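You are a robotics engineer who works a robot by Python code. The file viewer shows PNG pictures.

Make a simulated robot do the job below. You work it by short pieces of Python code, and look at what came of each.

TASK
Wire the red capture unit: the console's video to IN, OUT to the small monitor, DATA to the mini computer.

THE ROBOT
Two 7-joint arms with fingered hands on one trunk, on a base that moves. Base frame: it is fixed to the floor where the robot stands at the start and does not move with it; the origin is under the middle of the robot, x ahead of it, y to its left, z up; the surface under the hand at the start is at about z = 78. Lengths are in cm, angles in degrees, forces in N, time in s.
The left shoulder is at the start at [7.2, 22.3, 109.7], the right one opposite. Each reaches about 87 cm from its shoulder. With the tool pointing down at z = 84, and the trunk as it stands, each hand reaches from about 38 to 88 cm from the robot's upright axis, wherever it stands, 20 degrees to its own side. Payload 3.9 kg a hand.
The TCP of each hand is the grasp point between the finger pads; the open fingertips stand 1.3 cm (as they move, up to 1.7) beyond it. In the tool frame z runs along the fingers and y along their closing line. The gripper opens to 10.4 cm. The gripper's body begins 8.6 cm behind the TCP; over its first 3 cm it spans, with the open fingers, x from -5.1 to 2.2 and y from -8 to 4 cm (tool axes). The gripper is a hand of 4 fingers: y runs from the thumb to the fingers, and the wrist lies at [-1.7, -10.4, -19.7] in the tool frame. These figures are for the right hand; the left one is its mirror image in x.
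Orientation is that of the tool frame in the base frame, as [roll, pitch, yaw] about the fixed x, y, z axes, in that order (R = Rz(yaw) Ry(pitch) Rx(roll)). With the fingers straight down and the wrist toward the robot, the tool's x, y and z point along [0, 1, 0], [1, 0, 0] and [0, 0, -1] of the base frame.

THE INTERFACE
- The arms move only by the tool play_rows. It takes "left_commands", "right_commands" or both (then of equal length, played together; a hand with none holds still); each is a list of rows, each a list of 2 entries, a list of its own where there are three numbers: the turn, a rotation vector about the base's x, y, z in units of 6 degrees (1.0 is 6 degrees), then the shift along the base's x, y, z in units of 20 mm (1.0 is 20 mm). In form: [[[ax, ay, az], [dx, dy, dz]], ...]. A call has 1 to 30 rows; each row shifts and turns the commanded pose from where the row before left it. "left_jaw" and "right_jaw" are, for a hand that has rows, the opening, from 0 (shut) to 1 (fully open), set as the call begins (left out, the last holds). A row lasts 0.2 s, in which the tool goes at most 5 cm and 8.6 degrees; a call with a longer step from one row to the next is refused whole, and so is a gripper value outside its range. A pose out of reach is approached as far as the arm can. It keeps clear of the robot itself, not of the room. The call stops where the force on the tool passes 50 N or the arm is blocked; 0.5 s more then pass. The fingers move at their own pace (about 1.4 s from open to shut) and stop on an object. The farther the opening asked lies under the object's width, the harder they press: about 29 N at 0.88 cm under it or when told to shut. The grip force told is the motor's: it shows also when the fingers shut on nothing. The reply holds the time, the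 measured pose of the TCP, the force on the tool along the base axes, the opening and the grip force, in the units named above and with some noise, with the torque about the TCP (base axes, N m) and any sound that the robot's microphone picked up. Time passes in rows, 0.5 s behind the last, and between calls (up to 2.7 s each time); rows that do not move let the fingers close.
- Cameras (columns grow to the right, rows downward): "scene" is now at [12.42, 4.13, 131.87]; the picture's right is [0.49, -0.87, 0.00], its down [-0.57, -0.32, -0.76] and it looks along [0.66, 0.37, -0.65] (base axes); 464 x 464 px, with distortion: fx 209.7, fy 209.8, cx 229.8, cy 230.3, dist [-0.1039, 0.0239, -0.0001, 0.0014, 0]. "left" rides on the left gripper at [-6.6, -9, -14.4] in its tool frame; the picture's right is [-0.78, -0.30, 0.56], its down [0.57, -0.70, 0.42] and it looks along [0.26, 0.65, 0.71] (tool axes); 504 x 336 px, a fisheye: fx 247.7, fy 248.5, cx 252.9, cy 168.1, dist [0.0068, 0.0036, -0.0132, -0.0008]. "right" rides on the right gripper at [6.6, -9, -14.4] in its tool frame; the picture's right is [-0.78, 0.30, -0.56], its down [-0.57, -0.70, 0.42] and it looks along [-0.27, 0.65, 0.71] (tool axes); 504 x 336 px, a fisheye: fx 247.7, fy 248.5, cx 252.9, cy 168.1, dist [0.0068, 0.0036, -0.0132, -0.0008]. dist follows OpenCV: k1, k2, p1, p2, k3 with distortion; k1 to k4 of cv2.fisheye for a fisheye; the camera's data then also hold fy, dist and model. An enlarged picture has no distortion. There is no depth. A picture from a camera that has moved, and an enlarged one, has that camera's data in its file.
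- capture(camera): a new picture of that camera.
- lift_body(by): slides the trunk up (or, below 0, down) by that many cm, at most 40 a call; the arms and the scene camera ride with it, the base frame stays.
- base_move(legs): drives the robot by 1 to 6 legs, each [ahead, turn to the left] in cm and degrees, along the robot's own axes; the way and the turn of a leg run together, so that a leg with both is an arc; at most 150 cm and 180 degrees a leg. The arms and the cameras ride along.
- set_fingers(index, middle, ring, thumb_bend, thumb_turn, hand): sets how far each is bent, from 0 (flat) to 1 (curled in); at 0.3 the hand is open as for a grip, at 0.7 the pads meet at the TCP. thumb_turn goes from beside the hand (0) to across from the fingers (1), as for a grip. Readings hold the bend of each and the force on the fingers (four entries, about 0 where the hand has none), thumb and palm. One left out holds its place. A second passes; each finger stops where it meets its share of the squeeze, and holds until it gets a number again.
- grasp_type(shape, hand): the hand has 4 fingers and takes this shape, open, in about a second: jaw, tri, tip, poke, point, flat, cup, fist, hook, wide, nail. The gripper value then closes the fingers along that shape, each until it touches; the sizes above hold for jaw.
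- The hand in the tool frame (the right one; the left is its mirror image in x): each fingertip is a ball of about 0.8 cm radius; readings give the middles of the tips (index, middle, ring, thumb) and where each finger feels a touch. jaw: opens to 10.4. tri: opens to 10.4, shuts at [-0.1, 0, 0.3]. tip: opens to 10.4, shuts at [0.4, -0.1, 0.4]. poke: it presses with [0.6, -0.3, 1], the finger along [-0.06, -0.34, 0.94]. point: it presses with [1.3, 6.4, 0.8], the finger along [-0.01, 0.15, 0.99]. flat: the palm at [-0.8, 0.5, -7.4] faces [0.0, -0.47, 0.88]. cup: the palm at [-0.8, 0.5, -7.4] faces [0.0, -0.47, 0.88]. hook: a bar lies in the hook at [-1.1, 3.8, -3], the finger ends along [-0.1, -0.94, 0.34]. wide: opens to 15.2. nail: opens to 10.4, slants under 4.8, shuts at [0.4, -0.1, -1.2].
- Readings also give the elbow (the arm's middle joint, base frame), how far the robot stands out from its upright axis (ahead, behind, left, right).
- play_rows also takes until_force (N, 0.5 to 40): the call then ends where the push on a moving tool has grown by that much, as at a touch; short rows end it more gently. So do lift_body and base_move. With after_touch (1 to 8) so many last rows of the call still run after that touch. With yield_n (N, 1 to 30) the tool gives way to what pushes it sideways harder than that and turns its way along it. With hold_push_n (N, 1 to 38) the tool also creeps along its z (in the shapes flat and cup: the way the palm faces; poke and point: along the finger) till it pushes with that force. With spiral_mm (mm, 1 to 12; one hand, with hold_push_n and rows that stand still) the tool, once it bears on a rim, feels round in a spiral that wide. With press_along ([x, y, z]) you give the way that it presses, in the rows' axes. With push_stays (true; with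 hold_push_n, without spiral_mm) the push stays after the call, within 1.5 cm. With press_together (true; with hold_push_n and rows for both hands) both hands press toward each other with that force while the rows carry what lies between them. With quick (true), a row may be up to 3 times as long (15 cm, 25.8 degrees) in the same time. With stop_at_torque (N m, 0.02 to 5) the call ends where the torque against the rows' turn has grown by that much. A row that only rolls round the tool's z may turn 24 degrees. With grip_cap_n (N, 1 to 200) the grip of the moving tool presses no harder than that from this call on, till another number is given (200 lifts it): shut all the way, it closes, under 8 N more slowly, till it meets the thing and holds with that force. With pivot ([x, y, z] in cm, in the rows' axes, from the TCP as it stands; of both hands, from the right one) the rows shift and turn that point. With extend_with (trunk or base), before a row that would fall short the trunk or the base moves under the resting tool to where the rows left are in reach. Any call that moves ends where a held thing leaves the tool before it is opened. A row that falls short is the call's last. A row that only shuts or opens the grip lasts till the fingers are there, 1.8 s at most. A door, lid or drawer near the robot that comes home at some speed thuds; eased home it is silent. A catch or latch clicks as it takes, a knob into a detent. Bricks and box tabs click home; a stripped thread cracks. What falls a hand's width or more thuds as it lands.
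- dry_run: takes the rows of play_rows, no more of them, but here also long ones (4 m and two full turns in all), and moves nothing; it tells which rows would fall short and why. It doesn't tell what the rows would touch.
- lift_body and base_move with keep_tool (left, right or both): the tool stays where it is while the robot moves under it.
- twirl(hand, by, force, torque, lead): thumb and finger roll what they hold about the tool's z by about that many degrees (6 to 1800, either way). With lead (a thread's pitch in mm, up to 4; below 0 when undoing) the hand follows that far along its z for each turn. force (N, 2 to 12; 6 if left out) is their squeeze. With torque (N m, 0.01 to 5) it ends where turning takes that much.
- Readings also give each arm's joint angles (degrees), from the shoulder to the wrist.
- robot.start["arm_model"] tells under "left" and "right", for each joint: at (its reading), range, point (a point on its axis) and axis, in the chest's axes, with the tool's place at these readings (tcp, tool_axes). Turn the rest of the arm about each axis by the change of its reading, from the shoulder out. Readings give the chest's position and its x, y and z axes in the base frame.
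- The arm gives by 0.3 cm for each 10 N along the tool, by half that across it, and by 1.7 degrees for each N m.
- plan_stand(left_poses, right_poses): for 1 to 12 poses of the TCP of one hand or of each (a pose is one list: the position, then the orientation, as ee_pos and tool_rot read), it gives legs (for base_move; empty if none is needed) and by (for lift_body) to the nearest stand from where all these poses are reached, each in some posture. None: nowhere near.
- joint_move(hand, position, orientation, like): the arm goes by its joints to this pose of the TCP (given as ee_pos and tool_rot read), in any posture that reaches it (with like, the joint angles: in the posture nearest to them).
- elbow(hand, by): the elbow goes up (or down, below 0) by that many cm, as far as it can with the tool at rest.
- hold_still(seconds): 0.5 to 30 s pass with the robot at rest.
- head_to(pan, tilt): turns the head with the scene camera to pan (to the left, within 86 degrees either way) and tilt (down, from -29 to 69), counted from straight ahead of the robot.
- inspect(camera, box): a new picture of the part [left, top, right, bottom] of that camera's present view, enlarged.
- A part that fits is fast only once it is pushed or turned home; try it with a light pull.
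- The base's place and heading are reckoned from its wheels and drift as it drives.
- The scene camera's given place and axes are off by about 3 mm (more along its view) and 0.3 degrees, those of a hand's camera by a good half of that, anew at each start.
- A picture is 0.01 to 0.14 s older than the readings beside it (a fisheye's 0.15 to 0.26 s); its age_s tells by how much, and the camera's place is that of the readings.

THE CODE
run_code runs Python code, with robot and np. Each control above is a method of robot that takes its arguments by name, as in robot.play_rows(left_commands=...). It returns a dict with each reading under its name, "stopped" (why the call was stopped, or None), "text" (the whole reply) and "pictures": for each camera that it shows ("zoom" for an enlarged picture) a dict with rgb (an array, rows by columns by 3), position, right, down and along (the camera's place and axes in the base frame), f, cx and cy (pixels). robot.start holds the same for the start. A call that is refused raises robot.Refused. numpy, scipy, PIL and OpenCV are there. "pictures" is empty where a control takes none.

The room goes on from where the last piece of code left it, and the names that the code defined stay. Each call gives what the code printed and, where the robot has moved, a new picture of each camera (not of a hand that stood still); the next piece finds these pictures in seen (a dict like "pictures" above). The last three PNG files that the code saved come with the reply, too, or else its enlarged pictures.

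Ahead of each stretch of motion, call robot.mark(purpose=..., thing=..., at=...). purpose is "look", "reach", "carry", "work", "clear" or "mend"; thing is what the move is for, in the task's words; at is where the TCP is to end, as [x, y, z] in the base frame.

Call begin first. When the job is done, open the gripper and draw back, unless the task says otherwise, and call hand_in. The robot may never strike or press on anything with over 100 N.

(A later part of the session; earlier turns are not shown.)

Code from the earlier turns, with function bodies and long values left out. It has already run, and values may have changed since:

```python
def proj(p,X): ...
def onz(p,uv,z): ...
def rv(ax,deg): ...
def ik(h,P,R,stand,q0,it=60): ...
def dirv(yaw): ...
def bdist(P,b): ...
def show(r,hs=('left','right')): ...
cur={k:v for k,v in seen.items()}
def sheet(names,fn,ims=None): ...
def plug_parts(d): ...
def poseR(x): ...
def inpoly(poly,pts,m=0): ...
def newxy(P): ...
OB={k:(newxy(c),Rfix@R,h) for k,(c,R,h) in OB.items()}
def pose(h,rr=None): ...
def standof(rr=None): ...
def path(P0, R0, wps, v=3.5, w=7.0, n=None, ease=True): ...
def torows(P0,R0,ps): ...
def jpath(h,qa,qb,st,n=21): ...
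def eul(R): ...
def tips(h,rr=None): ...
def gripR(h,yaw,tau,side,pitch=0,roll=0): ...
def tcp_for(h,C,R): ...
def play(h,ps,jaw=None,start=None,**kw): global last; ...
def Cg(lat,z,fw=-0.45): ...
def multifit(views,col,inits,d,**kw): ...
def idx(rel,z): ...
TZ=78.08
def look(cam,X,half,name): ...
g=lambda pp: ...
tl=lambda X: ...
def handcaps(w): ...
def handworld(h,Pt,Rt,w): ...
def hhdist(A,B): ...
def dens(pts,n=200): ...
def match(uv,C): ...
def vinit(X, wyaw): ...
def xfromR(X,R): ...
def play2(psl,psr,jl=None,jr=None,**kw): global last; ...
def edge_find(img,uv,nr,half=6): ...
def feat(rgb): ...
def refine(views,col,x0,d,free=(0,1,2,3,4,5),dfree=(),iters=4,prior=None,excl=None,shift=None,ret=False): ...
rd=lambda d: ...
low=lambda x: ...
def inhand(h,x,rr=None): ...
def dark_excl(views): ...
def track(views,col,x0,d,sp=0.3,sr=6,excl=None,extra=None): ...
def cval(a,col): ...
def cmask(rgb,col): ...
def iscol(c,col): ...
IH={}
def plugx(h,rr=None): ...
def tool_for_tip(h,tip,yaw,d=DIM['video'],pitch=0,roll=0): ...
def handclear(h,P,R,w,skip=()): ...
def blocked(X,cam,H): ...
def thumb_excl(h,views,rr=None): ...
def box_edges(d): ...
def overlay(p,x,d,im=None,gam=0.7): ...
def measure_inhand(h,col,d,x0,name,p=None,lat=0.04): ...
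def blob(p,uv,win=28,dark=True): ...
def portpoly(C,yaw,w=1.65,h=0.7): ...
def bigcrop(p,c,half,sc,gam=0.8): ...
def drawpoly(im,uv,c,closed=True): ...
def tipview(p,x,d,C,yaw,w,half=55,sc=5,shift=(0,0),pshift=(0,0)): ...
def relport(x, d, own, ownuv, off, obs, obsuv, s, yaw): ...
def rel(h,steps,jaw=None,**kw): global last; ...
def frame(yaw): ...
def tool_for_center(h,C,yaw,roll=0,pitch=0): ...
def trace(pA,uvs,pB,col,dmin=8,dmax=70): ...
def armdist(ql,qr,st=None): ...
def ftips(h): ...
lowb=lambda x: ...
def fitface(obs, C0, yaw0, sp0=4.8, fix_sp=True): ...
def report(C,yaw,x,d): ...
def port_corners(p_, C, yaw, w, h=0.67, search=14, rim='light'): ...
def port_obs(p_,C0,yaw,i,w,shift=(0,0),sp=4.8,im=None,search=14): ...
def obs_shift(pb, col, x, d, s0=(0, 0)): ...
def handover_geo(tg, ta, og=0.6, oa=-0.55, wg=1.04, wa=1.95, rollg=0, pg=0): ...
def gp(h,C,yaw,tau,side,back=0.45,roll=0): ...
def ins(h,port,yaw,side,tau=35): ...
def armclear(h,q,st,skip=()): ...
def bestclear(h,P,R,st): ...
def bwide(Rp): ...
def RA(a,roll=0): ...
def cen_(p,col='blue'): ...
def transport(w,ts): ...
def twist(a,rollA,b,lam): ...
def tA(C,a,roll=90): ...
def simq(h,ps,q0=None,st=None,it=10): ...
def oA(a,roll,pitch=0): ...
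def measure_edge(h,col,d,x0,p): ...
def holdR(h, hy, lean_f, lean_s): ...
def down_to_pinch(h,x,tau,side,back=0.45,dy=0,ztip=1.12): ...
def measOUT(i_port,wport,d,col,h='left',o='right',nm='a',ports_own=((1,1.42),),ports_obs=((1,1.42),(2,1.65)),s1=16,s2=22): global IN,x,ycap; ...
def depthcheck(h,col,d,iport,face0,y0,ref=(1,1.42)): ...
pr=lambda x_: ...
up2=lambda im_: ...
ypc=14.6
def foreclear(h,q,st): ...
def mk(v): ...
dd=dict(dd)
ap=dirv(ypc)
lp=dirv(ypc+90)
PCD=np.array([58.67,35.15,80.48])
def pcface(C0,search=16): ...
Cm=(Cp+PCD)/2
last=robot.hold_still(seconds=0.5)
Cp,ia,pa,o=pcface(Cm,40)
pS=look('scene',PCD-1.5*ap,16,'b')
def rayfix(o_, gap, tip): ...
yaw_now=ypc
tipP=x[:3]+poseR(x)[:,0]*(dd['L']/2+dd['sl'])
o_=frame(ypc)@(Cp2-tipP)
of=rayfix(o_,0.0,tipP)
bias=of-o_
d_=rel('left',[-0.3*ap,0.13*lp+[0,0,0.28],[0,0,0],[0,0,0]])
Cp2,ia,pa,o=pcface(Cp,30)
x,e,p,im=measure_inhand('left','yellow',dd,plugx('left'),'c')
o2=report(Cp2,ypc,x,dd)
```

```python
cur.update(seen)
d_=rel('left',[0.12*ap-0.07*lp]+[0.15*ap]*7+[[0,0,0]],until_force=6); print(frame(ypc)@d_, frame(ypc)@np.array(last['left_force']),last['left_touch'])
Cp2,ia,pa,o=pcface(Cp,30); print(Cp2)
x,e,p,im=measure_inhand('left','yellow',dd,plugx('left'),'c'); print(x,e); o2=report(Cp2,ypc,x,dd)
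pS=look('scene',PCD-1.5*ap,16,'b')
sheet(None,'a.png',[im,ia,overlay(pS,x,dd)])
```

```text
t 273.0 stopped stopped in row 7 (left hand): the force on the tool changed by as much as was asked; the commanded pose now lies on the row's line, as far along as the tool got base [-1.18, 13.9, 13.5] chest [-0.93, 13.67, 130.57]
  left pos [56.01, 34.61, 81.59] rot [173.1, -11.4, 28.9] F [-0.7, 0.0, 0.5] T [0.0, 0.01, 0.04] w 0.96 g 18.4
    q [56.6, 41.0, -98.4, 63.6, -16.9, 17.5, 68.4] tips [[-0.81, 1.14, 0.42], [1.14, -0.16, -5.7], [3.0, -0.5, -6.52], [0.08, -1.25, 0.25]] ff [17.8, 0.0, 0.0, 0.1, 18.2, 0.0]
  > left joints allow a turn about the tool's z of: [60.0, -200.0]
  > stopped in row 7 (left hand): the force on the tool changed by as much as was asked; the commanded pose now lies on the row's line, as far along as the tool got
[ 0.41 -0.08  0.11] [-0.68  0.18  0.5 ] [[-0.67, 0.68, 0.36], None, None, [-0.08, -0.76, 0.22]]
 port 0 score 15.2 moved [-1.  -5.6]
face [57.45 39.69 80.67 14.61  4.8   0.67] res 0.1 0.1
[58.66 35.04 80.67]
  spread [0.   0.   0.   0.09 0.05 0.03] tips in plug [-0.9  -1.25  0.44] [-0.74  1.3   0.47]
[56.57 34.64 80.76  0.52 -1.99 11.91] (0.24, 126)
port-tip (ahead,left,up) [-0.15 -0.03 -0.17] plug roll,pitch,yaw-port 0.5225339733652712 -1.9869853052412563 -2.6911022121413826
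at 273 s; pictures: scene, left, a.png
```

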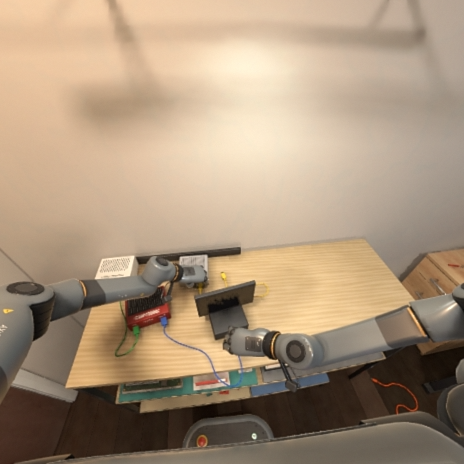

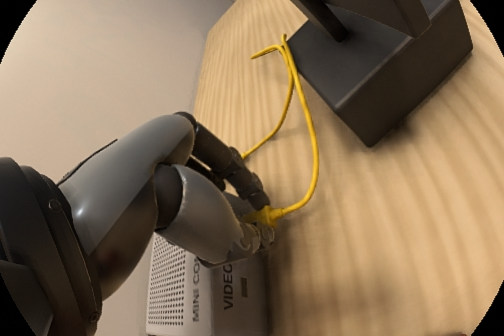

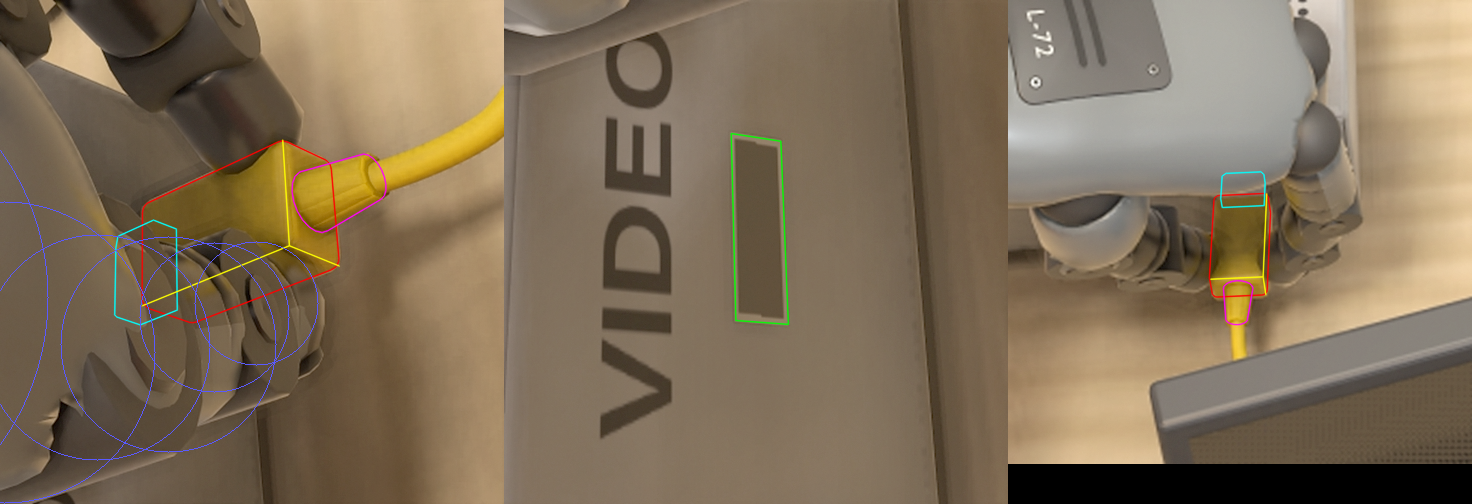

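```python
cur.update(seen); IH['left']=inhand('left',x)
d_=rel('left',[0.16*ap+[0,0,-0.01]]*11+[[0,0,0]],until_force=13.5); print(frame(ypc)@d_, frame(ypc)@np.array(last['left_force']),last['left_touch'])
Cp3,ia,pa,o=pcface(Cp2+0.2*ap,45); print(Cp3,frame(ypc)@(Cp3-Cp2))
x,e,p,im=measure_inhand('left','yellow',dd,plugx('left'),'c'); print(x,e); o2=report(Cp3,ypc,x,dd)
pS=look('scene',PCD-1.5*ap,16,'b')
sheet(None,'a.png',[im,ia,overlay(pS,x,dd)])
```

```text
t 276.0 stopped stopped in row 12 (left hand): the force on the tool changed by as much as was asked; the commanded pose now lies on the row's line, as far along as the tool got base [-1.17, 13.91, 13.5] chest [-1.12, 13.61, 130.56]
  left pos [57.01, 34.42, 81.59] rot [172.8, -11.5, 28.4] F [-3.8, -0.2, 1.3] T [0.03, 0.04, 0.07] w 0.97 g 17.9
    q [56.9, 39.0, -98.2, 60.1, -16.2, 19.6, 67.8] tips [[-0.81, 1.14, 0.42], [1.14, -0.16, -5.7], [3.0, -0.5, -6.52], [-0.15, -1.43, 0.36]] ff [18.0, 0.0, 0.0, 0.0, 18.9, 0.1]
  > left joints allow a turn about the tool's z of: [50.0, -190.0]
  > heard: snap
  > stopped in row 12 (left hand): the force on the tool changed by as much as was asked; the commanded pose now lies on the row's line, as far along as the tool got
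[ 0.92 -0.44  0.  ] [-3.73  0.76  1.3 ] [[-0.69, 0.75, 0.39], None, None, [-0.21, -0.89, 0.34]]
 port 0 score 13.4 moved [ 0.  -2.4]
face [57.63 39.72 80.68 14.59  4.8   0.67] res 0.1 0.1
[58.84 35.07 80.68] [ 0.18 -0.02  0.01]
  spread [0.01 0.   0.01 0.09 0.31 0.19] tips in plug [-0.93 -1.45  0.48] [-0.79  1.2   0.34]
[57.44 34.69 80.74  0.31 -3.4  16.18] (0.24, 122)
port-tip (ahead,left,up) [-0.82 -0.04 -0.2 ] plug roll,pitch,yaw-port 0.3105586788450053 -3.4020034411063422 1.5807504675209127
at 276 s; pictures: scene, left, a.png
```

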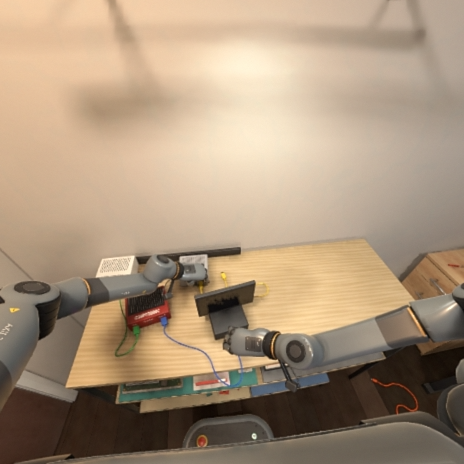

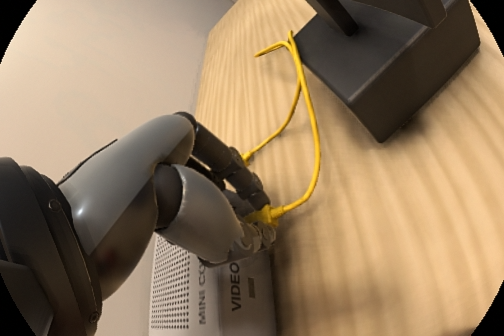

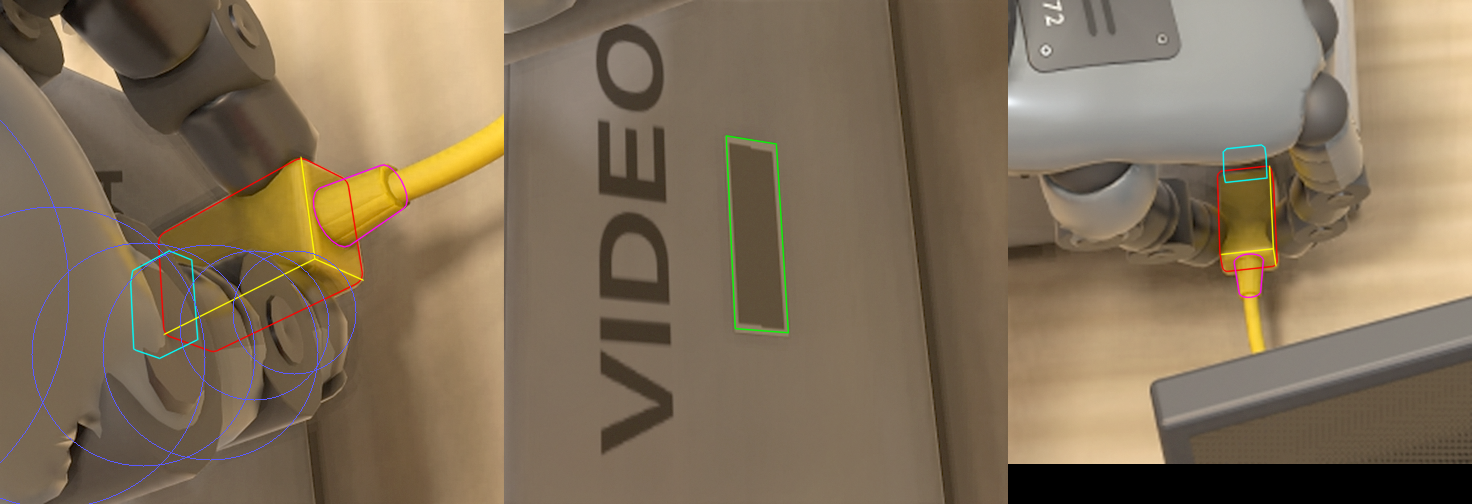

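```python
cur.update(seen); IH['left']=inhand('left',x)
robot.mark(purpose='work',thing='light pull on the yellow plug in the mini computer',at=(pose('left')[0]-0.3*ap).tolist())
d_=rel('left',[-0.14*ap-0.02*lp]*4+[[0,0,0]]*2); print(frame(ypc)@d_, frame(ypc)@np.array(last['left_force']),last['left_touch'])
Cp3,ia,pa,o=pcface(Cp3,30)
x,e,p,im=measure_inhand('left','yellow',dd,plugx('left'),'c'); print(x,e); o2=report(Cp3,ypc,x,dd)
pS=look('scene',PCD-1.5*ap,16,'b')
sheet(None,'a.png',[im,ia,overlay(pS,x,dd)])
```

```text
t 277.2 stopped None base [-1.18, 13.9, 13.5] chest [-1.06, 13.69, 130.56]
  left pos [56.82, 34.59, 81.55] rot [172.8, -11.5, 28.7] F [2.6, 2.1, 1.7] T [0.01, -0.02, 0.07] w 0.96 g 17.8
    q [56.7, 39.6, -98.1, 61.2, -16.4, 18.7, 67.8] tips [[-0.81, 1.14, 0.42], [1.14, -0.16, -5.7], [3.0, -0.5, -6.52], [0.1, -1.36, 0.32]] ff [17.2, 0.1, 0.1, 0.1, 18.1, 0.2]
  > left joints allow a turn about the tool's z of: [50.0, -190.0]
[-0.14  0.21 -0.04] [3.05 1.38 1.7 ] [[-0.71, 0.68, 0.43], None, None, [-0.09, -0.85, 0.29]]
 port 0 score 18.5 moved [ 7.8 -2.6]
face [57.58 39.69 80.63 14.4   4.8   0.67] res 0.1 0.1
  spread [0.   0.   0.   0.19 0.11 0.06] tips in plug [-0.96 -1.3   0.6 ] [-0.68  1.35  0.46]
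[57.38 34.72 80.62  2.07 -3.46 14.22] (0.26, 126)
port-tip (ahead,left,up) [-0.83 -0.03 -0.13] plug roll,pitch,yaw-port 2.067784864886508 -3.461010667702012 -0.3761308084538584
at 277 s; pictures: scene, a.png
```

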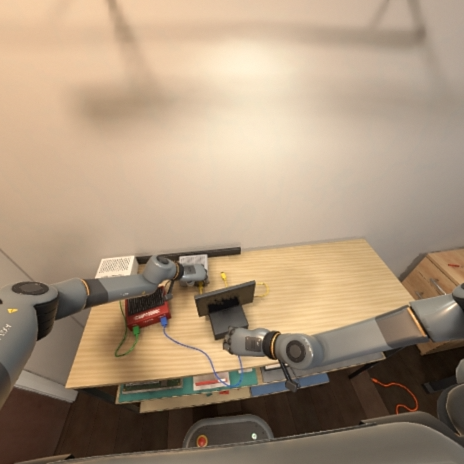

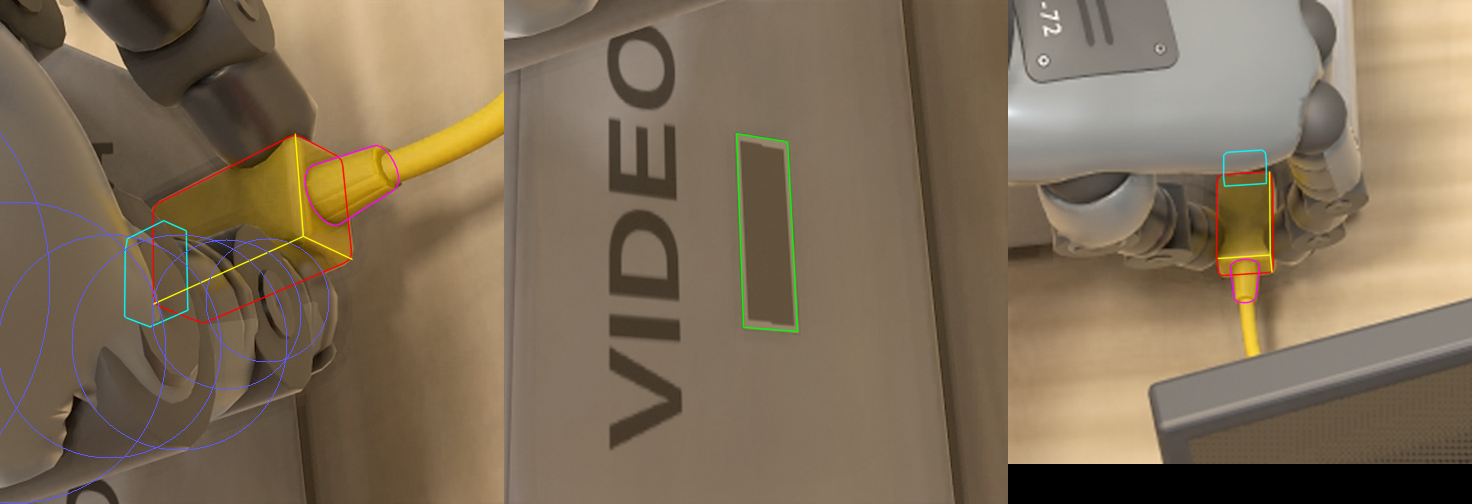

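```python
cur.update(seen)
c=onz(cur['scene'],(223,275),TZ+0.8); pS=look('scene',c,14,'b')
Y2n,e=multifit([pS],'yellow',[np.array([c[0]+dx,c[1]+dy,TZ+0.52,0,0,y_]) for y_ in (15,30,45) for dx,dy in ((0,0),(0.6,0.3))],dd,free=(0,1,5)); Y2n,_,e=refine([pS],'yellow',Y2n,dd,free=(0,1,5)); print(Y2n,e)
pS2=look('scene',(56,18,79),45,'c')
sheet(None,'a.png',[overlay(pS,Y2n,dd),g(pS2)])
OB['pc']=(OB['pc'][0]+0.15*ap,OB['pc'][1],OB['pc'][2])
IN=np.array([36.65,53.0,80.75]); ycap=30.0; DAT=IN-4.8*dirv(120); OUT=IN-9.6*dirv(120); Rc=np.array([dirv(30),dirv(120),[0,0,1.]]).T
OB['cap']=(np.r_[(DAT+6.1*dirv(30))[:2],80.72],Rc,np.array([6.1,7.55,2.63]))
OB['plugIN']=(IN-1.4*dirv(30),Rc,np.array([1.4,0.98,0.53])); OB['plugOUT']=(OUT-1.4*dirv(30),Rc,np.array([1.4,0.98,0.53]))
OB['bootIN']=(IN-4*dirv(30),Rc,np.array([1.3,0.4,0.4])); OB['bootOUT']=(OUT-4*dirv(30),Rc,np.array([1.3,0.4,0.4]))
st=standof()
for tau in (12,16,20,24,28):
  for dy in (0,):
    R=gripR('left',Y2n[5]+dy-4,tau,1); P=tcp_for('left',np.r_[Y2n[:2],TZ+1.0]-0.6*dirv(Y2n[5]),R); q=ik('left',P,R,st,[60,20,-102,42,-18,7,80],12)
    R2=gripR('left',ycap+dy-4,tau,1); P2=tcp_for('left',DAT-2.0*dirv(ycap)+[0,0,0.5],R2)
    print(tau,handclear('left',P,R,2.6,skip=('table',))[:2],np.round(q[0]),foreclear('left',q[0],st),'|',handclear('left',P2,R2,1.4,skip=('table',)),handclear('left',P2,R2,2.4,skip=('table','cap'))[:2])
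```

```text
[64.32 26.66 78.6   0.    0.   26.92] (0.32, 119)
12 [(1.8, 'pc', 'th1'), (3.7, 'screen', 'cam')] [  61.   11. -108.   26.  -12.   22.   82.] (5.5, 'fore') | [(0.9, 'cap', 'mid2'), (1.1, 'plugIN', 'th3'), (1.2, 'plugOUT', 'idx3')] [(0.7, 'plugIN', 'th3'), (0.8, 'plugOUT', 'idx3')]
16 [(1.8, 'pc', 'th1'), (2.8, 'screen', 'cam')] [  60.   14. -104.   33.  -16.   15.   79.] (5.1, 'fore') | [(1.0, 'cap', 'th3'), (1.1, 'plugIN', 'th3'), (1.2, 'plugOUT', 'idx3')] [(0.7, 'plugIN', 'th3'), (0.8, 'plugOUT', 'idx3')]
20 [(1.8, 'pc', 'th1'), (1.9, 'screen', 'cam')] [  59.   17. -101.   38.  -19.    9.   76.] (4.4, 'fore') | [(1.0, 'cap', 'th3'), (1.1, 'plugIN', 'th3'), (1.2, 'plugOUT', 'idx3')] [(0.7, 'plugIN', 'th3'), (0.8, 'plugOUT', 'idx3')]
24 [(1.1, 'screen', 'cam'), (1.9, 'pc', 'th1')] [ 56.  18. -97.  42. -22.   4.  72.] (3.6, 'fore') | [(1.0, 'cap', 'th3'), (1.1, 'plugIN', 'th3'), (1.2, 'plugOUT', 'idx3')] [(0.6, 'plugIN', 'th3'), (0.8, 'plugOUT', 'idx3')]
28 [(0.3, 'screen', 'cam'), (2.0, 'pc', 'th1')] [ 53.  19. -91.  44. -26.   0.  68.] (2.5, 'fore') | [(1.0, 'cap', 'th3'), (1.0, 'plugIN', 'th3'), (1.1, 'plugOUT', 'idx2')] [(0.6, 'plugIN', 'th3'), (0.8, 'plugOUT', 'idx3')]
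at 277 s; pictures: a.png
```

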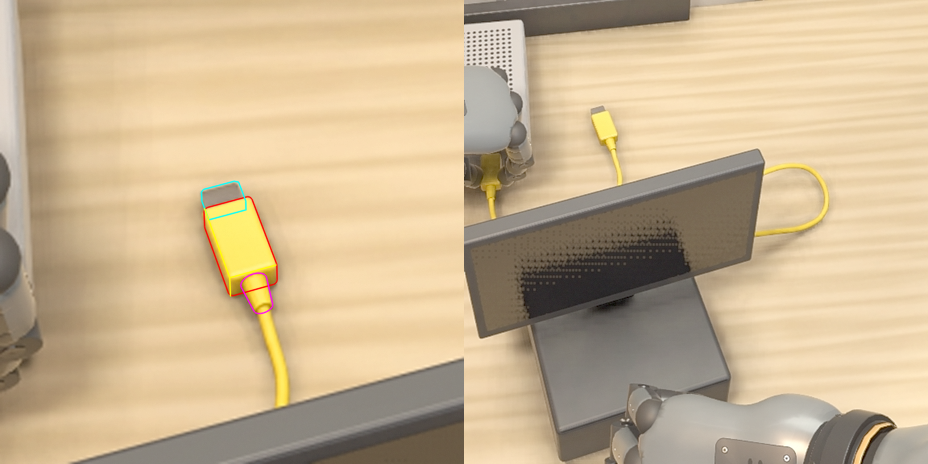

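```python
robot.mark(purpose='clear',thing='yellow plug in the mini computer',at=[56.3,34.5,86.5])
rel('left',[0.18*ap+0.04*lp+[0,0,0.05],0.14*ap+0.03*lp+[0,0,0.04]]); print(frame(ypc)@np.array(last['left_force']))
P0,R0=pose('left')
Rg=gripR('left',Y2n[5]-2,19,1); Pg=tcp_for('left',np.r_[Y2n[:2],TZ+1.0]-0.6*dirv(Y2n[5]),Rg)
ps=[(P0,R0)]*2+path(P0,R0,[(P0-0.5*ap+[0,0,3.5],R0),((58.5,33.5,87.5),None),((63.5,29,87),None),(Pg+[0.4,-0.1,3.2],Rg)],v=2.6)
mm,ee,j,Q=simq('left',ps); print(len(ps),mm,j)
ok=True
for (P,R),q in list(zip(ps,Q))[1:]:
    c_=handclear('left',P,R,2.5,skip=('table',))[:2]; print(np.round(P,1),np.round(q).astype(int),c_,foreclear('left',q,st)); ok&=c_[0][0]>0.4 and foreclear('left',q,st)[0]>3
if ok:
    robot.mark(purpose='reach',thing='other plug of the yellow data cable',at=Pg.tolist())
    play('left',ps+[ps[-1]],jaw=0.25)
    pL=look('left',Y2n[:3],45,'a'); exc=thumb_excl('left',[pL])
    Y2,e=multifit([pL],'yellow',[Y2n+[dx,dy,0,0,0,0] for dx in (-0.2,0.2) for dy in (-0.2,0.2)],dd,free=(0,1,5),excl=exc); Y2,_,e=refine([pL],'yellow',Y2,dd,free=(0,1,5),excl=exc); print(Y2,e)
    pP=look('left',PCD-1.0*ap,30,'b'); pS=look('scene',PCD-1.0*ap,14,'c'); sheet(None,'a.png',[overlay(pL,Y2,dd),g(pP),g(pS)])
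```

```text
t 277.9 stopped None base [-1.19, 13.9, 13.5] chest [-1.11, 13.68, 130.56]
  left pos [56.78, 34.6, 81.48] rot [172.8, -11.4, 28.6] F [-1.3, 0.5, -0.1] T [0.0, -0.02, 0.03] w 0.96 g 17.9
    q [56.9, 39.4, -98.2, 60.8, -16.3, 19.2, 67.9] tips [[-0.81, 1.14, 0.42], [1.14, -0.16, -5.7], [3.0, -0.5, -6.52], [-0.08, -1.41, 0.36]] ff [17.2, 0.0, 0.0, 0.0, 18.4, 0.0]
  > left joints allow a turn about the tool's z of: [50.0, -190.0]
[-1.13  0.81 -0.1 ]
12 37.075854067616675 4.624331065934555
[56.8 34.6 81.5] [ 57  39 -98  60 -16  20  68] [(1.0, 'pc', 'ring2'), (6.1, 'monbase', 'idx1')] (10.0, 'flange')
[56.5 34.6 82.3] [ 58  41 -99  63 -17  19  69] [(1.7, 'pc', 'mid2'), (6.2, 'monbase', 'idx1')] (9.8, 'flange')
[56.3 34.5 84. ] [  60   43 -100   67  -17   18   71] [(2.1, 'pc', 'idx3'), (6.4, 'monbase', 'idx2')] (9.6, 'flange')
[56.8 34.2 86.2] [  64   45 -102   71  -18   16   75] [(2.5, 'pc', 'th3'), (6.2, 'screen', 'cam')] (9.5, 'flange')
[58.5 33.5 87.5] [  67   44 -104   70  -18   14   78] [(2.7, 'pc', 'th3'), (5.3, 'screen', 'cam')] (10.2, 'flange')
[60.5 32.1 87.4] [  68   39 -105   66  -17   13   80] [(2.5, 'pc', 'th3'), (4.4, 'screen', 'cam')] (10.6, 'flange')
[62.2 30.6 87.3] [  70   35 -107   61  -16   11   82] [(2.3, 'pc', 'th3'), (3.8, 'screen', 'cam')] (10.5, 'fore')
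[63.6 28.8 86.9] [  71   30 -109   58  -15    9   85] [(2.7, 'pc', 'th3'), (3.4, 'screen', 'cam')] (9.3, 'fore')
[64.3 27.4 85.1] [  70   26 -110   53  -14    7   85] [(2.8, 'screen', 'cam'), (2.9, 'pc', 'th3')] (7.5, 'fore')
[64.4 26.7 83.5] [  68   22 -110   49  -14    6   84] [(2.3, 'screen', 'cam'), (2.8, 'pc', 'th2')] (6.2, 'fore')
[64.5 26.4 82.8] [  67   21 -109   47  -14    5   84] [(2.1, 'screen', 'cam'), (2.8, 'pc', 'th2')] (5.7, 'fore')
t 281.8 stopped None base [-1.19, 13.9, 13.5] chest [-1.09, 13.67, 130.57]
  left pos [64.49, 26.4, 82.84] rot [174.7, -18.1, 38.2] F [0.4, 0.2, 0.7] T [0.0, 0.02, 0.0] w 2.47 g 0.0
    q [66.8, 21.3, -109.5, 48.1, -13.0, 4.9, 83.3] tips [[-0.86, 1.98, 0.34], [1.09, -0.3, -4.6], [3.0, -0.73, -5.4], [-0.07, -2.21, 0.28]] ff [0.1, 0.0, 0.0, 0.0, 0.0, 0.0]
  > left joints allow a turn about the tool's z of: [30.0, -110.0]
[64.06 26.81 78.6   0.    0.   28.11] (0.68, 211)
at 282 s; pictures: scene, left, a.png
```

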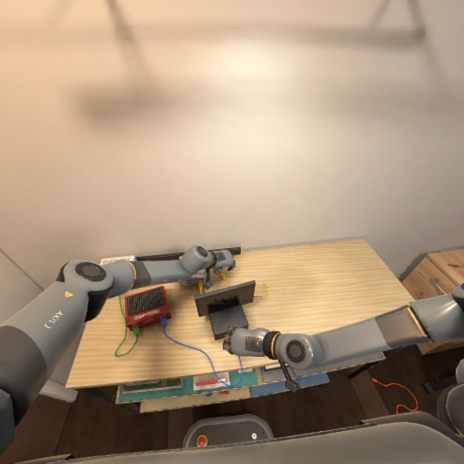

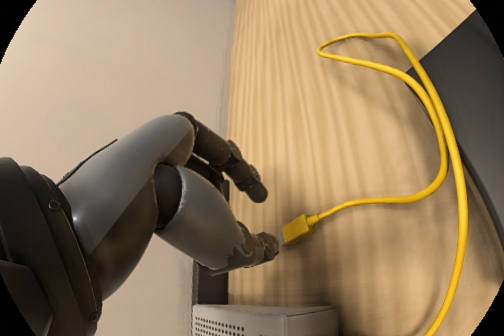

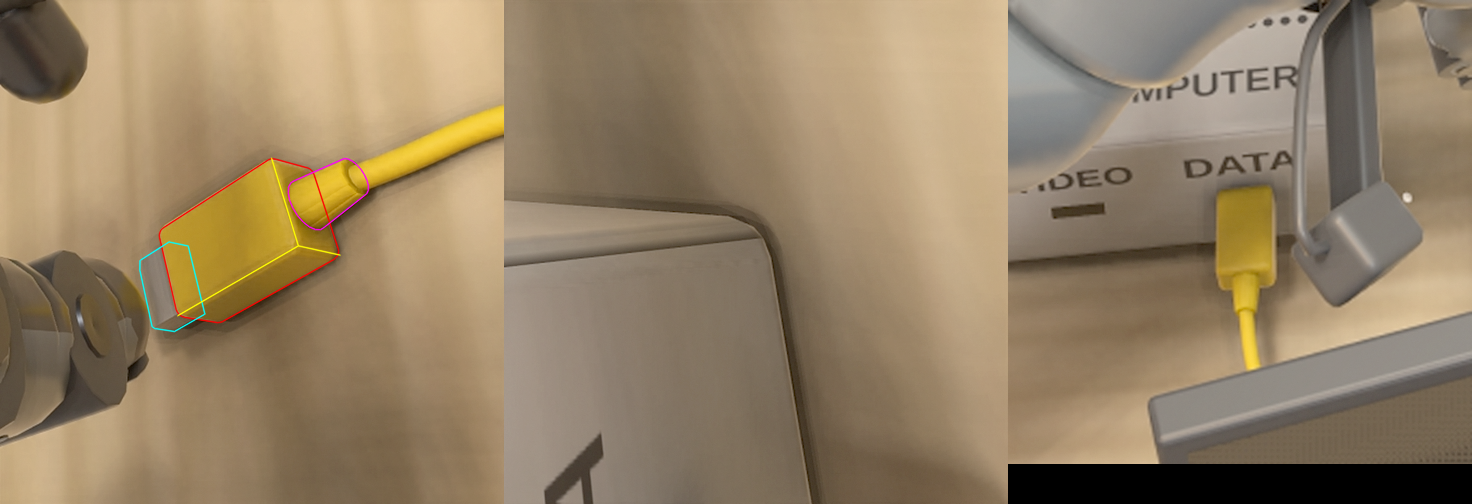

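```python
cur.update(seen)
pX=robot.inspect(camera='left',box=[310,10,500,200])['pictures']['zoom']
aY=dirv(Y2[5]); lY=dirv(Y2[5]+90)
P0,R0=pose('left'); Rg=gripR('left',Y2[5]-2,19,1); f=np.array(last['left_fingertips']); dz=(Rg@(f[0]-f[3]))[2]; Rg=rv(aY,np.degrees(dz/4.2))@Rg
C=Y2[:3]-0.5*aY; C[2]=TZ+1.3; P=C-Rg@((f[0]+f[3])/2); print((P+Rg@f[0])[2]-TZ,(P+Rg@f[3])[2]-TZ,handclear('left',P-[0,0,0.3],Rg,2.5,skip=('table',)))
ps=path(P0,R0,[(P+[0,0,1.3],Rg),(P,Rg)],v=1.5)+[(P-[0,0,0.12*k],Rg) for k in range(1,5)]
mm,ee,j,Q=simq('left',ps); print(np.round(Q[-1]),foreclear('left',Q[-1],standof()))
play('left',ps,until_force=2.5)
print([t_-[0,0,TZ] for t_ in tips('left')],last.get('left_touch'))
pL=look('left',Y2[:3],45,'a'); exc=thumb_excl('left',[pL])
Y2c,_,e=refine([pL],'yellow',Y2,dd,free=(0,1,5),excl=exc); print(Y2c,e,[poseR(Y2c).T@(t_-Y2c[:3]) for t_ in tips('left')])
sheet(None,'a.png',[overlay(pL,Y2c,dd),g(pX)])
```

```text
1.2995596909734388 1.3004403090265555 [(1.6, 'screen', 'cam'), (1.9, 'pc', 'th1'), (5.4, 'monbase', 'cam')]
[  61.   17. -107.   40.  -13.    6.   79.] (4.1, 'fore')
t 284.7 stopped stopped in row 9 (left hand): the force on the tool changed by as much as was asked; the commanded pose now lies on the row's line, as far along as the tool got base [-1.19, 13.9, 13.5] chest [-1.1, 13.66, 130.56]
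  left pos [64.12, 26.7, 79.6] rot [175.6, -18.6, 39.0] F [0.4, -0.3, 1.0] T [0.02, 0.01, -0.04] w 2.48 g 0.0
    q [62.0, 17.0, -107.6, 40.9, -12.7, 5.3, 79.6] tips [[-0.86, 1.98, 0.34], [1.09, -0.3, -4.6], [3.0, -0.73, -5.4], [-0.07, -2.21, 0.28]] ff [0.0, 0.0, 0.0, 0.1, 0.7, 0.0]
  > left joints allow a turn about the tool's z of: [20.0, -90.0]
  > stopped in row 9 (left hand): the force on the tool changed by as much as was asked; the commanded pose now lies on the row's line, as far along as the tool got
[array([64.79, 24.67,  1.07]), array([62.81, 28.44,  1.07])] [None, None, None, [-0.34, -2.62, 1.29]]
[64.37 26.81 78.6   0.    0.   28.33] (0.44, 174) [array([-0.64, -2.09,  0.55]), array([-0.6 ,  2.17,  0.55])]
at 285 s; pictures: scene, left, a.png
```

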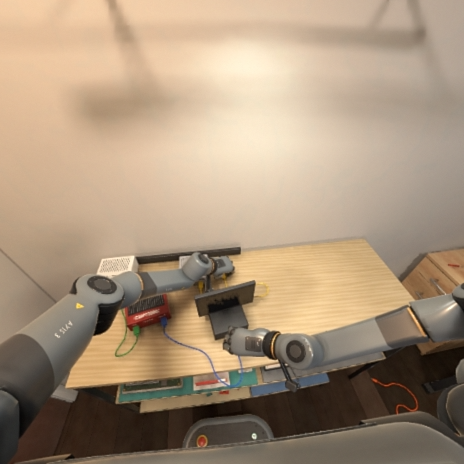

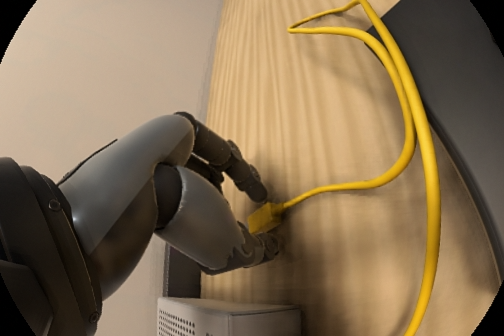

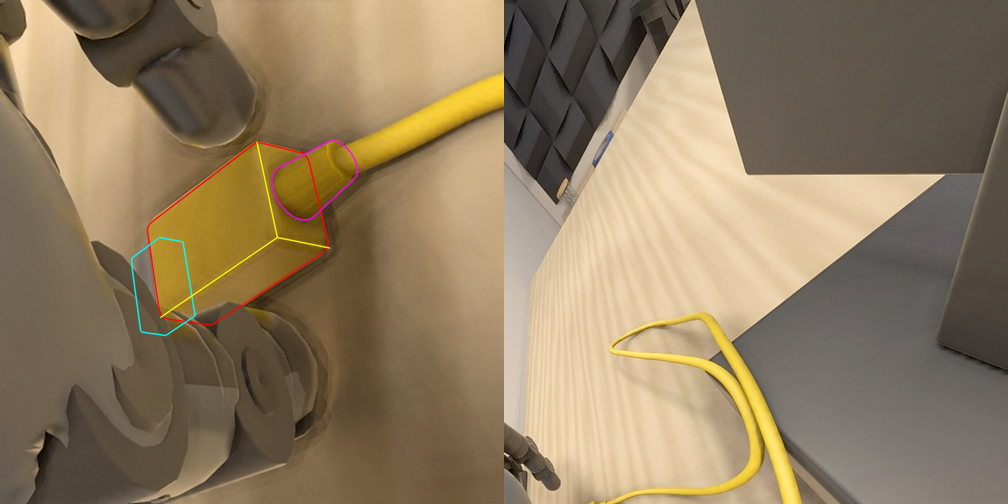

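```python
cur.update(seen)
rel('left',[0.08*aY]+[[0,0,0]]*5,jaw=0,grip_cap_n=18)
print([t_-[0,0,TZ] for t_ in tips('left')],last.get('left_touch'))
x,e,p,im=measure_inhand('left','yellow',dd,Y2c,'c'); print(x,e); sheet(None,'a.png',[im,g(p)]); IH['left']=inhand('left',x)
P0,R0=pose('left'); print([poseR(x).T@(P0+R0@np.array(t_)-x[:3]) for t_ in (last['left_touch'][0],last['left_touch'][3])])
```

```text
t 286.6 stopped None base [-1.19, 13.9, 13.5] chest [-1.09, 13.67, 130.56]
  left pos [64.12, 26.71, 79.59] rot [175.6, -18.6, 39.0] F [-0.5, -0.5, 0.5] T [0.01, -0.04, -0.02] w 1.03 g 8.2
    q [61.9, 17.0, -107.4, 40.8, -12.8, 5.3, 79.5] tips [[-0.78, 1.12, 0.37], [1.12, -0.27, -5.51], [2.99, -0.57, -6.34], [0.07, -1.53, 0.28]] ff [8.4, 0.0, 0.0, 0.0, 8.0, 0.0]
  > left joints allow a turn about the tool's z of: [20.0, -90.0]
[array([64.34, 25.41,  0.99]), array([63.32, 28.  ,  1.16])] [[-0.65, 0.66, 0.51], None, None, [-0.14, -0.92, 0.28]]
  spread [0.   0.   0.   0.07 0.03 0.02] tips in plug [-0.42 -1.45  0.38] [-0.41  1.34  0.33]
[64.18 26.93 78.79  4.41  1.84 21.75] (0.51, 140)
[array([-0.38, -0.98,  0.22]), array([-0.43,  0.69,  0.36])]
at 287 s; pictures: scene, left, a.png
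```

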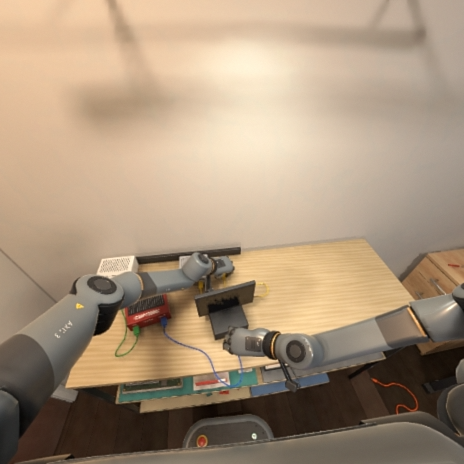

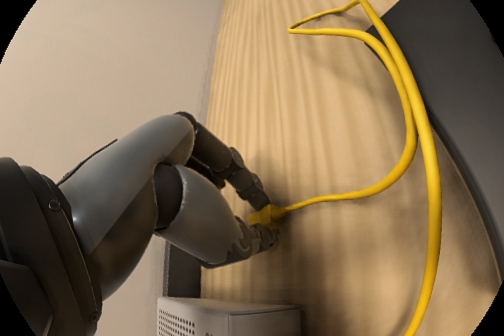

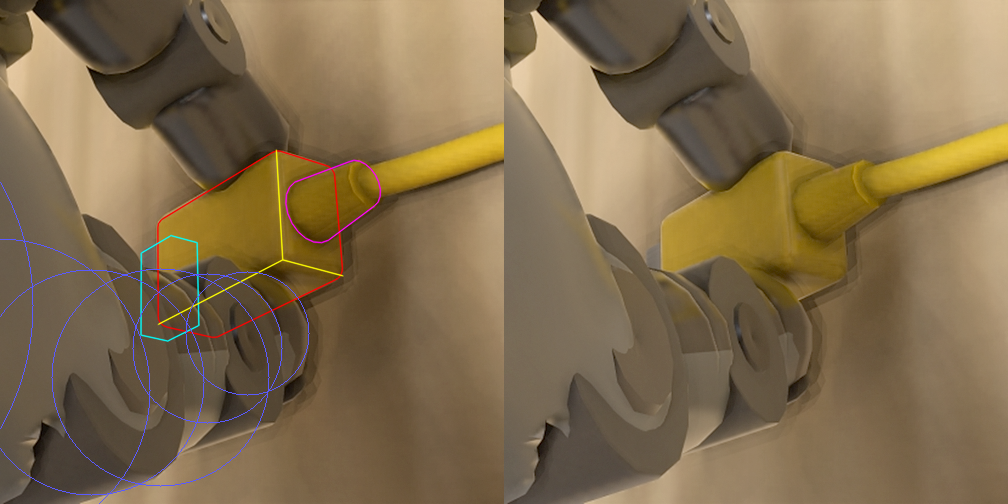

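```python
st=standof(); a=dirv(ycap); l=dirv(ycap+90)
OB['plugPC']=(PCD-1.3*ap,OB['pc'][1],np.array([1.4,0.8,0.53]))
Pp,Rp=tool_for_tip('left',DAT-1.6*a,ycap,dd); print(Pp)
ps=path(P0,R0,[(P0+[0.3,-0.1,3.5],R0),((63,30.5,87.5),None),((57,38,88),R0),((47,41,87.5),None),((38,43.5,86.8),Rp),(Pp+[-0.9,-0.5,4.0],Rp),(Pp,Rp)],v=3.0)
mm,ee,j,Q=simq('left',ps); print(len(ps),mm,ee,j); ok=True
for (P,R),q in zip(ps,Q):
    t_,Qp=IH['left']; pts=np.vstack(plug_parts(dd))@(R@Qp).T+P+R@t_; pc_=min((bdist(pts,OB[k]).min().round(1),k) for k in ('pc','cap','plugIN','plugOUT','monbase','bootOUT'))
    c_=handclear('left',P,R,1.5,skip=('table',))[:2]; print(np.round(P,1),np.round(q).astype(int),c_,foreclear('left',q,st),pc_)
print(robot.dry_run(left_commands=torows(P0,R0,ps))['text'])
```

```text
[35.61 46.71 81.56]
19 32.02143342764032 1.533904504602205e-05 19.34091399268037
[64.3 26.7 80.6] [  64   18 -109   43  -12    5   81] [(1.8, 'screen', 'cam'), (2.6, 'pc', 'th2')] (4.5, 'fore') (np.float64(5.3), 'pc')
[64.4 26.6 82.7] [  68   21 -112   48  -12    4   85] [(1.9, 'screen', 'cam'), (3.0, 'pc', 'th2')] (5.5, 'fore') (np.float64(5.4), 'pc')
[64.1 27.5 85.2] [  73   26 -115   56  -12    2   89] [(2.1, 'screen', 'cam'), (3.3, 'pc', 'th3')] (7.0, 'fore') (np.float64(4.5), 'pc')
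[63.4 29.5 87.1] [  75   31 -115   63  -13    1   89] [(2.4, 'screen', 'cam'), (2.8, 'pc', 'th3')] (8.4, 'fore') (np.float64(3.3), 'pc')
[62.3 31.9 87.7] [  74   36 -114   67  -15    1   88] [(2.7, 'screen', 'cam'), (2.8, 'pc', 'th3')] (9.7, 'fore') (np.float64(2.8), 'pc')
[60.7 34.3 87.9] [  73   42 -112   72  -17    1   87] [(3.0, 'pc', 'idx3'), (3.5, 'screen', 'cam')] (9.9, 'flange') (np.float64(2.9), 'pc')
[59.  36.4 88. ] [  71   47 -110   76  -19    1   85] [(3.1, 'pc', 'idx3'), (4.8, 'screen', 'cam')] (9.9, 'flange') (np.float64(3.0), 'pc')
[56.8 38.1 88. ] [  69   52 -109   81  -21    0   84] [(3.3, 'pc', 'idx3'), (5.7, 'plugPC', 'idx3')] (9.7, 'flange') (np.float64(3.0), 'pc')
[54.2 39.2 87.9] [  66   57 -107   87  -24   -3   84] [(4.4, 'pc', 'idx3'), (6.1, 'plugPC', 'idx3')] (8.9, 'flange') (np.float64(3.5), 'pc')
[51.4 39.9 87.8] [  63   61 -105   93  -26   -6   83] [(5.3, 'cap', 'th3'), (6.1, 'pc', 'idx3')] (8.4, 'flange') (np.float64(4.8), 'pc')
[48.7 40.5 87.6] [  59   65 -103   98  -29   -8   83] [(3.8, 'cap', 'th3'), (5.9, 'screen', 'palmA')] (8.6, 'flange') (np.float64(4.6), 'cap')
[46.  41.3 87.4] [  54   70 -100  102  -32  -10   84] [(2.8, 'cap', 'th3'), (5.3, 'screen', 'idx1')] (9.5, 'flange') (np.float64(3.2), 'cap')
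[43.3 41.9 87.3] [ 47  73 -96 106 -37 -11  84] [(2.5, 'cap', 'th3'), (4.7, 'plugOUT', 'th3')] (10.9, 'flange') (np.float64(2.6), 'cap')
[40.6 42.6 87.1] [ 40  77 -90 109 -42 -12  87] [(3.0, 'cap', 'th3'), (4.4, 'plugOUT', 'th3')] (12.7, 'flange') (np.float64(2.4), 'cap')
[38.  43.5 86.8] [ 30  80 -83 111 -50 -11  91] [(4.0, 'cap', 'idx3'), (4.4, 'plugOUT', 'idx3')] (14.8, 'flange') (np.float64(2.7), 'cap')
[35.7 45.1 86.3] [ 18  81 -70 110 -61  -7  98] [(4.1, 'bootOUT', 'idx3'), (4.3, 'plugOUT', 'idx3')] (17.4, 'flange') (np.float64(3.1), 'cap')
[34.8 46.5 84.5] [  1  75 -50 106 -71   1 100] [(3.0, 'bootIN', 'th3'), (3.3, 'bootOUT', 'idx3')] (19.1, 'flange') (np.float64(2.5), 'cap')
[35.2 46.7 82.5] [ -3  69 -46 101 -72   5  95] [(1.9, 'bootIN', 'th3'), (2.1, 'bootOUT', 'idx3')] (19.0, 'flange') (np.float64(1.9), 'cap')
[35.6 46.7 81.6] [ -3  67 -45  99 -72   6  93] [(1.5, 'bootIN', 'th2'), (1.5, 'bootOUT', 'idx2')] (18.8, 'flange') (np.float64(1.6), 'cap')
every row is in reach
left fingertips at the last pose, as now bent (base frame): [[36.1, 45.5, 81.1], [34.3, 47.0, 87.0], [35.0, 48.4, 88.3], [34.7, 47.9, 81.0]]
at 287 s; pictures: scene
```

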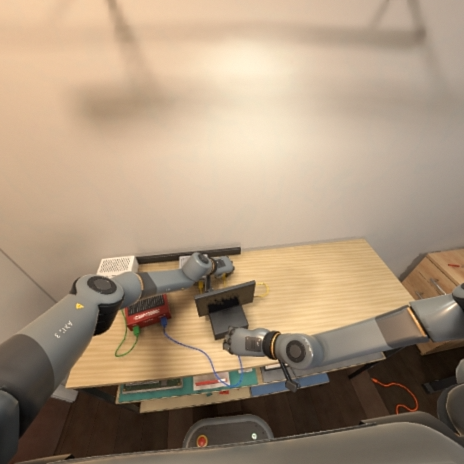

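```python
robot.mark(purpose='carry',thing='yellow data cable plug to DATA of the capture unit',at=Pp.tolist())
ps1=path(P0,R0,[(P0+[0.3,-0.1,3.5],R0),((63,30.5,87.5),None),((57,38,88),R0),((44,41.8,87.4),R0)],v=3.0)
play('left',ps1)
pS=look('scene',(52,25,82),60,'c'); pR=robot.capture(camera='right')['pictures']['right']; cur['right']=pR
sheet(None,'a.png',[g(pS),np.array(pR['rgb'])])
```

```text
t 289.9 stopped None base [-1.19, 13.9, 13.5] chest [-1.08, 13.68, 130.57]
  left pos [43.91, 41.93, 87.37] rot [175.6, -18.7, 39.0] F [-0.3, 0.2, -1.1] T [-0.01, -0.02, 0.0] w 1.13 g 7.6
    q [54.6, 72.5, -101.8, 104.6, -29.3, -6.8, 76.6] tips [[-0.79, 1.21, 0.37], [1.06, -0.16, -5.77], [3.01, -0.33, -6.5], [-0.06, -1.45, 0.19]] ff [7.3, 0.0, 0.1, 0.0, 7.2, 0.1]
  > left joints allow a turn about the tool's z of: [290.0, -190.0]
at 290 s; pictures: scene, left, a.png
```

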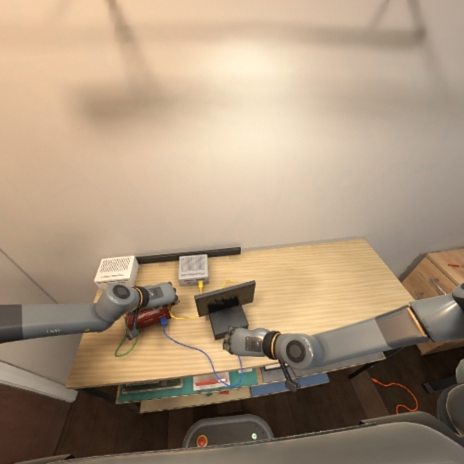

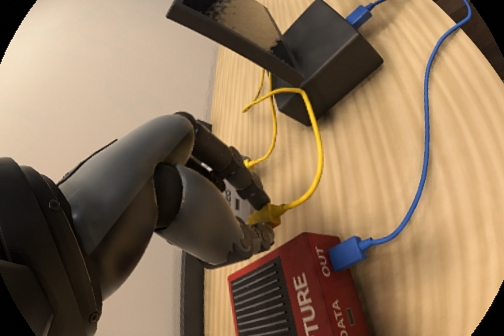

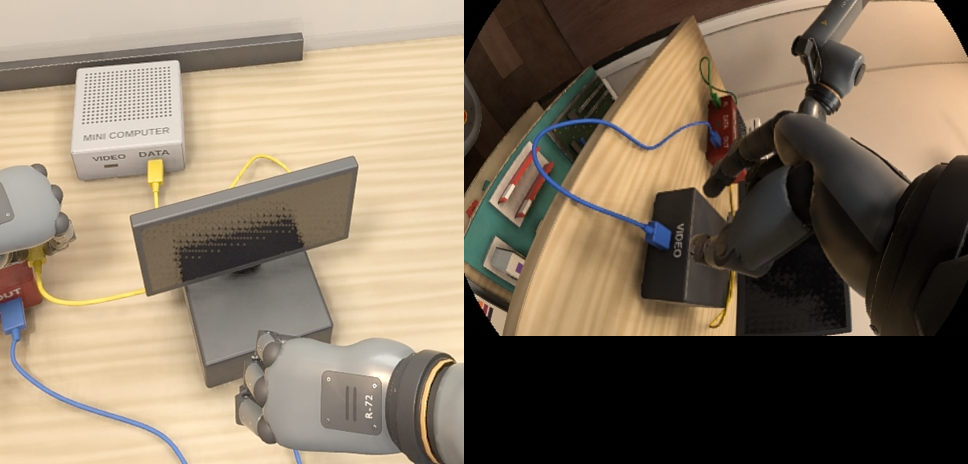

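```python
cur.update(seen)
x,e,p,im=measure_inhand('left','yellow',dd,plugx('left'),'c'); print(x,e,plugx('left')); IH['left']=inhand('left',x)
P0,R0=pose('left'); Pp,Rp=tool_for_tip('left',DAT-1.6*a,ycap,dd)
ps=path(P0,R0,[((38,43.7,86.8),Rp),(Pp+[-0.9,-0.5,4.0],Rp),(Pp,Rp)],v=2.4)
mm,ee,j,Q=simq('left',ps); cm=min(handclear('left',P,R,1.5,skip=('table',))[0] for P,R in ps); print(len(ps),mm,j,np.round(Q[-1]),cm)
if cm[0]>1.0:
    play('left',ps+[ps[-1]]*2)
    x,e,p,im=measure_inhand('left','yellow',dd,plugx('left'),'c'); print(x,e,plugx('left')); IH['left']=inhand('left',x)
    pa=look('left',DAT+2*l-0.8*a,60,'a'); ia=g(pa).copy(); drawpoly(ia,proj(pa,portpoly(DAT,ycap,1.42,0.67)),(0,255,0))
    pb=look('right',DAT-1.2*a,14,'b'); sheet(None,'a.png',[im,ia,g(pb)])
```

```text
spread [0.   0.   0.   0.01 0.01 0.01] tips in plug [-0.54 -1.28  0.29] [-0.5   1.48  0.36]
[44.1  41.95 86.62  3.11  1.32 25.23] (0.24, 133) [43.97 42.15 86.57  4.44  1.75 21.75]
9 33.19564350334967 12.080489986058282 [  1.  70. -52. 100. -55.   4.  77.] (1.3, 'bootIN', 'th2')
t 292.1 stopped None base [-1.19, 13.9, 13.5] chest [-0.97, 13.67, 130.47]
  left pos [35.64, 46.84, 81.36] rot [172.2, -19.2, 44.7] F [-0.3, 0.5, -0.3] T [0.05, 0.01, 0.05] w 1.14 g 8.7
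    q [1.5, 69.7, -51.9, 99.7, -57.6, 4.5, 79.7] tips [[-0.79, 1.21, 0.37], [1.06, -0.16, -5.77], [3.01, -0.33, -6.5], [-0.04, -1.43, 0.29]] ff [7.9, 0.0, 0.0, 0.0, 7.8, 0.0]
  > left joints allow a turn about the tool's z of: [270.0, -180.0]
  spread [0.01 0.   0.   0.04 0.05 0.04] tips in plug [-0.59 -1.41  0.49] [-0.48  1.34  0.53]
[35.85 46.98 80.4  -1.2  -0.89 30.1 ] (0.28, 126) [35.87 46.85 80.62  0.12  0.04 29.79]
at 292 s; pictures: scene, left, a.png
```

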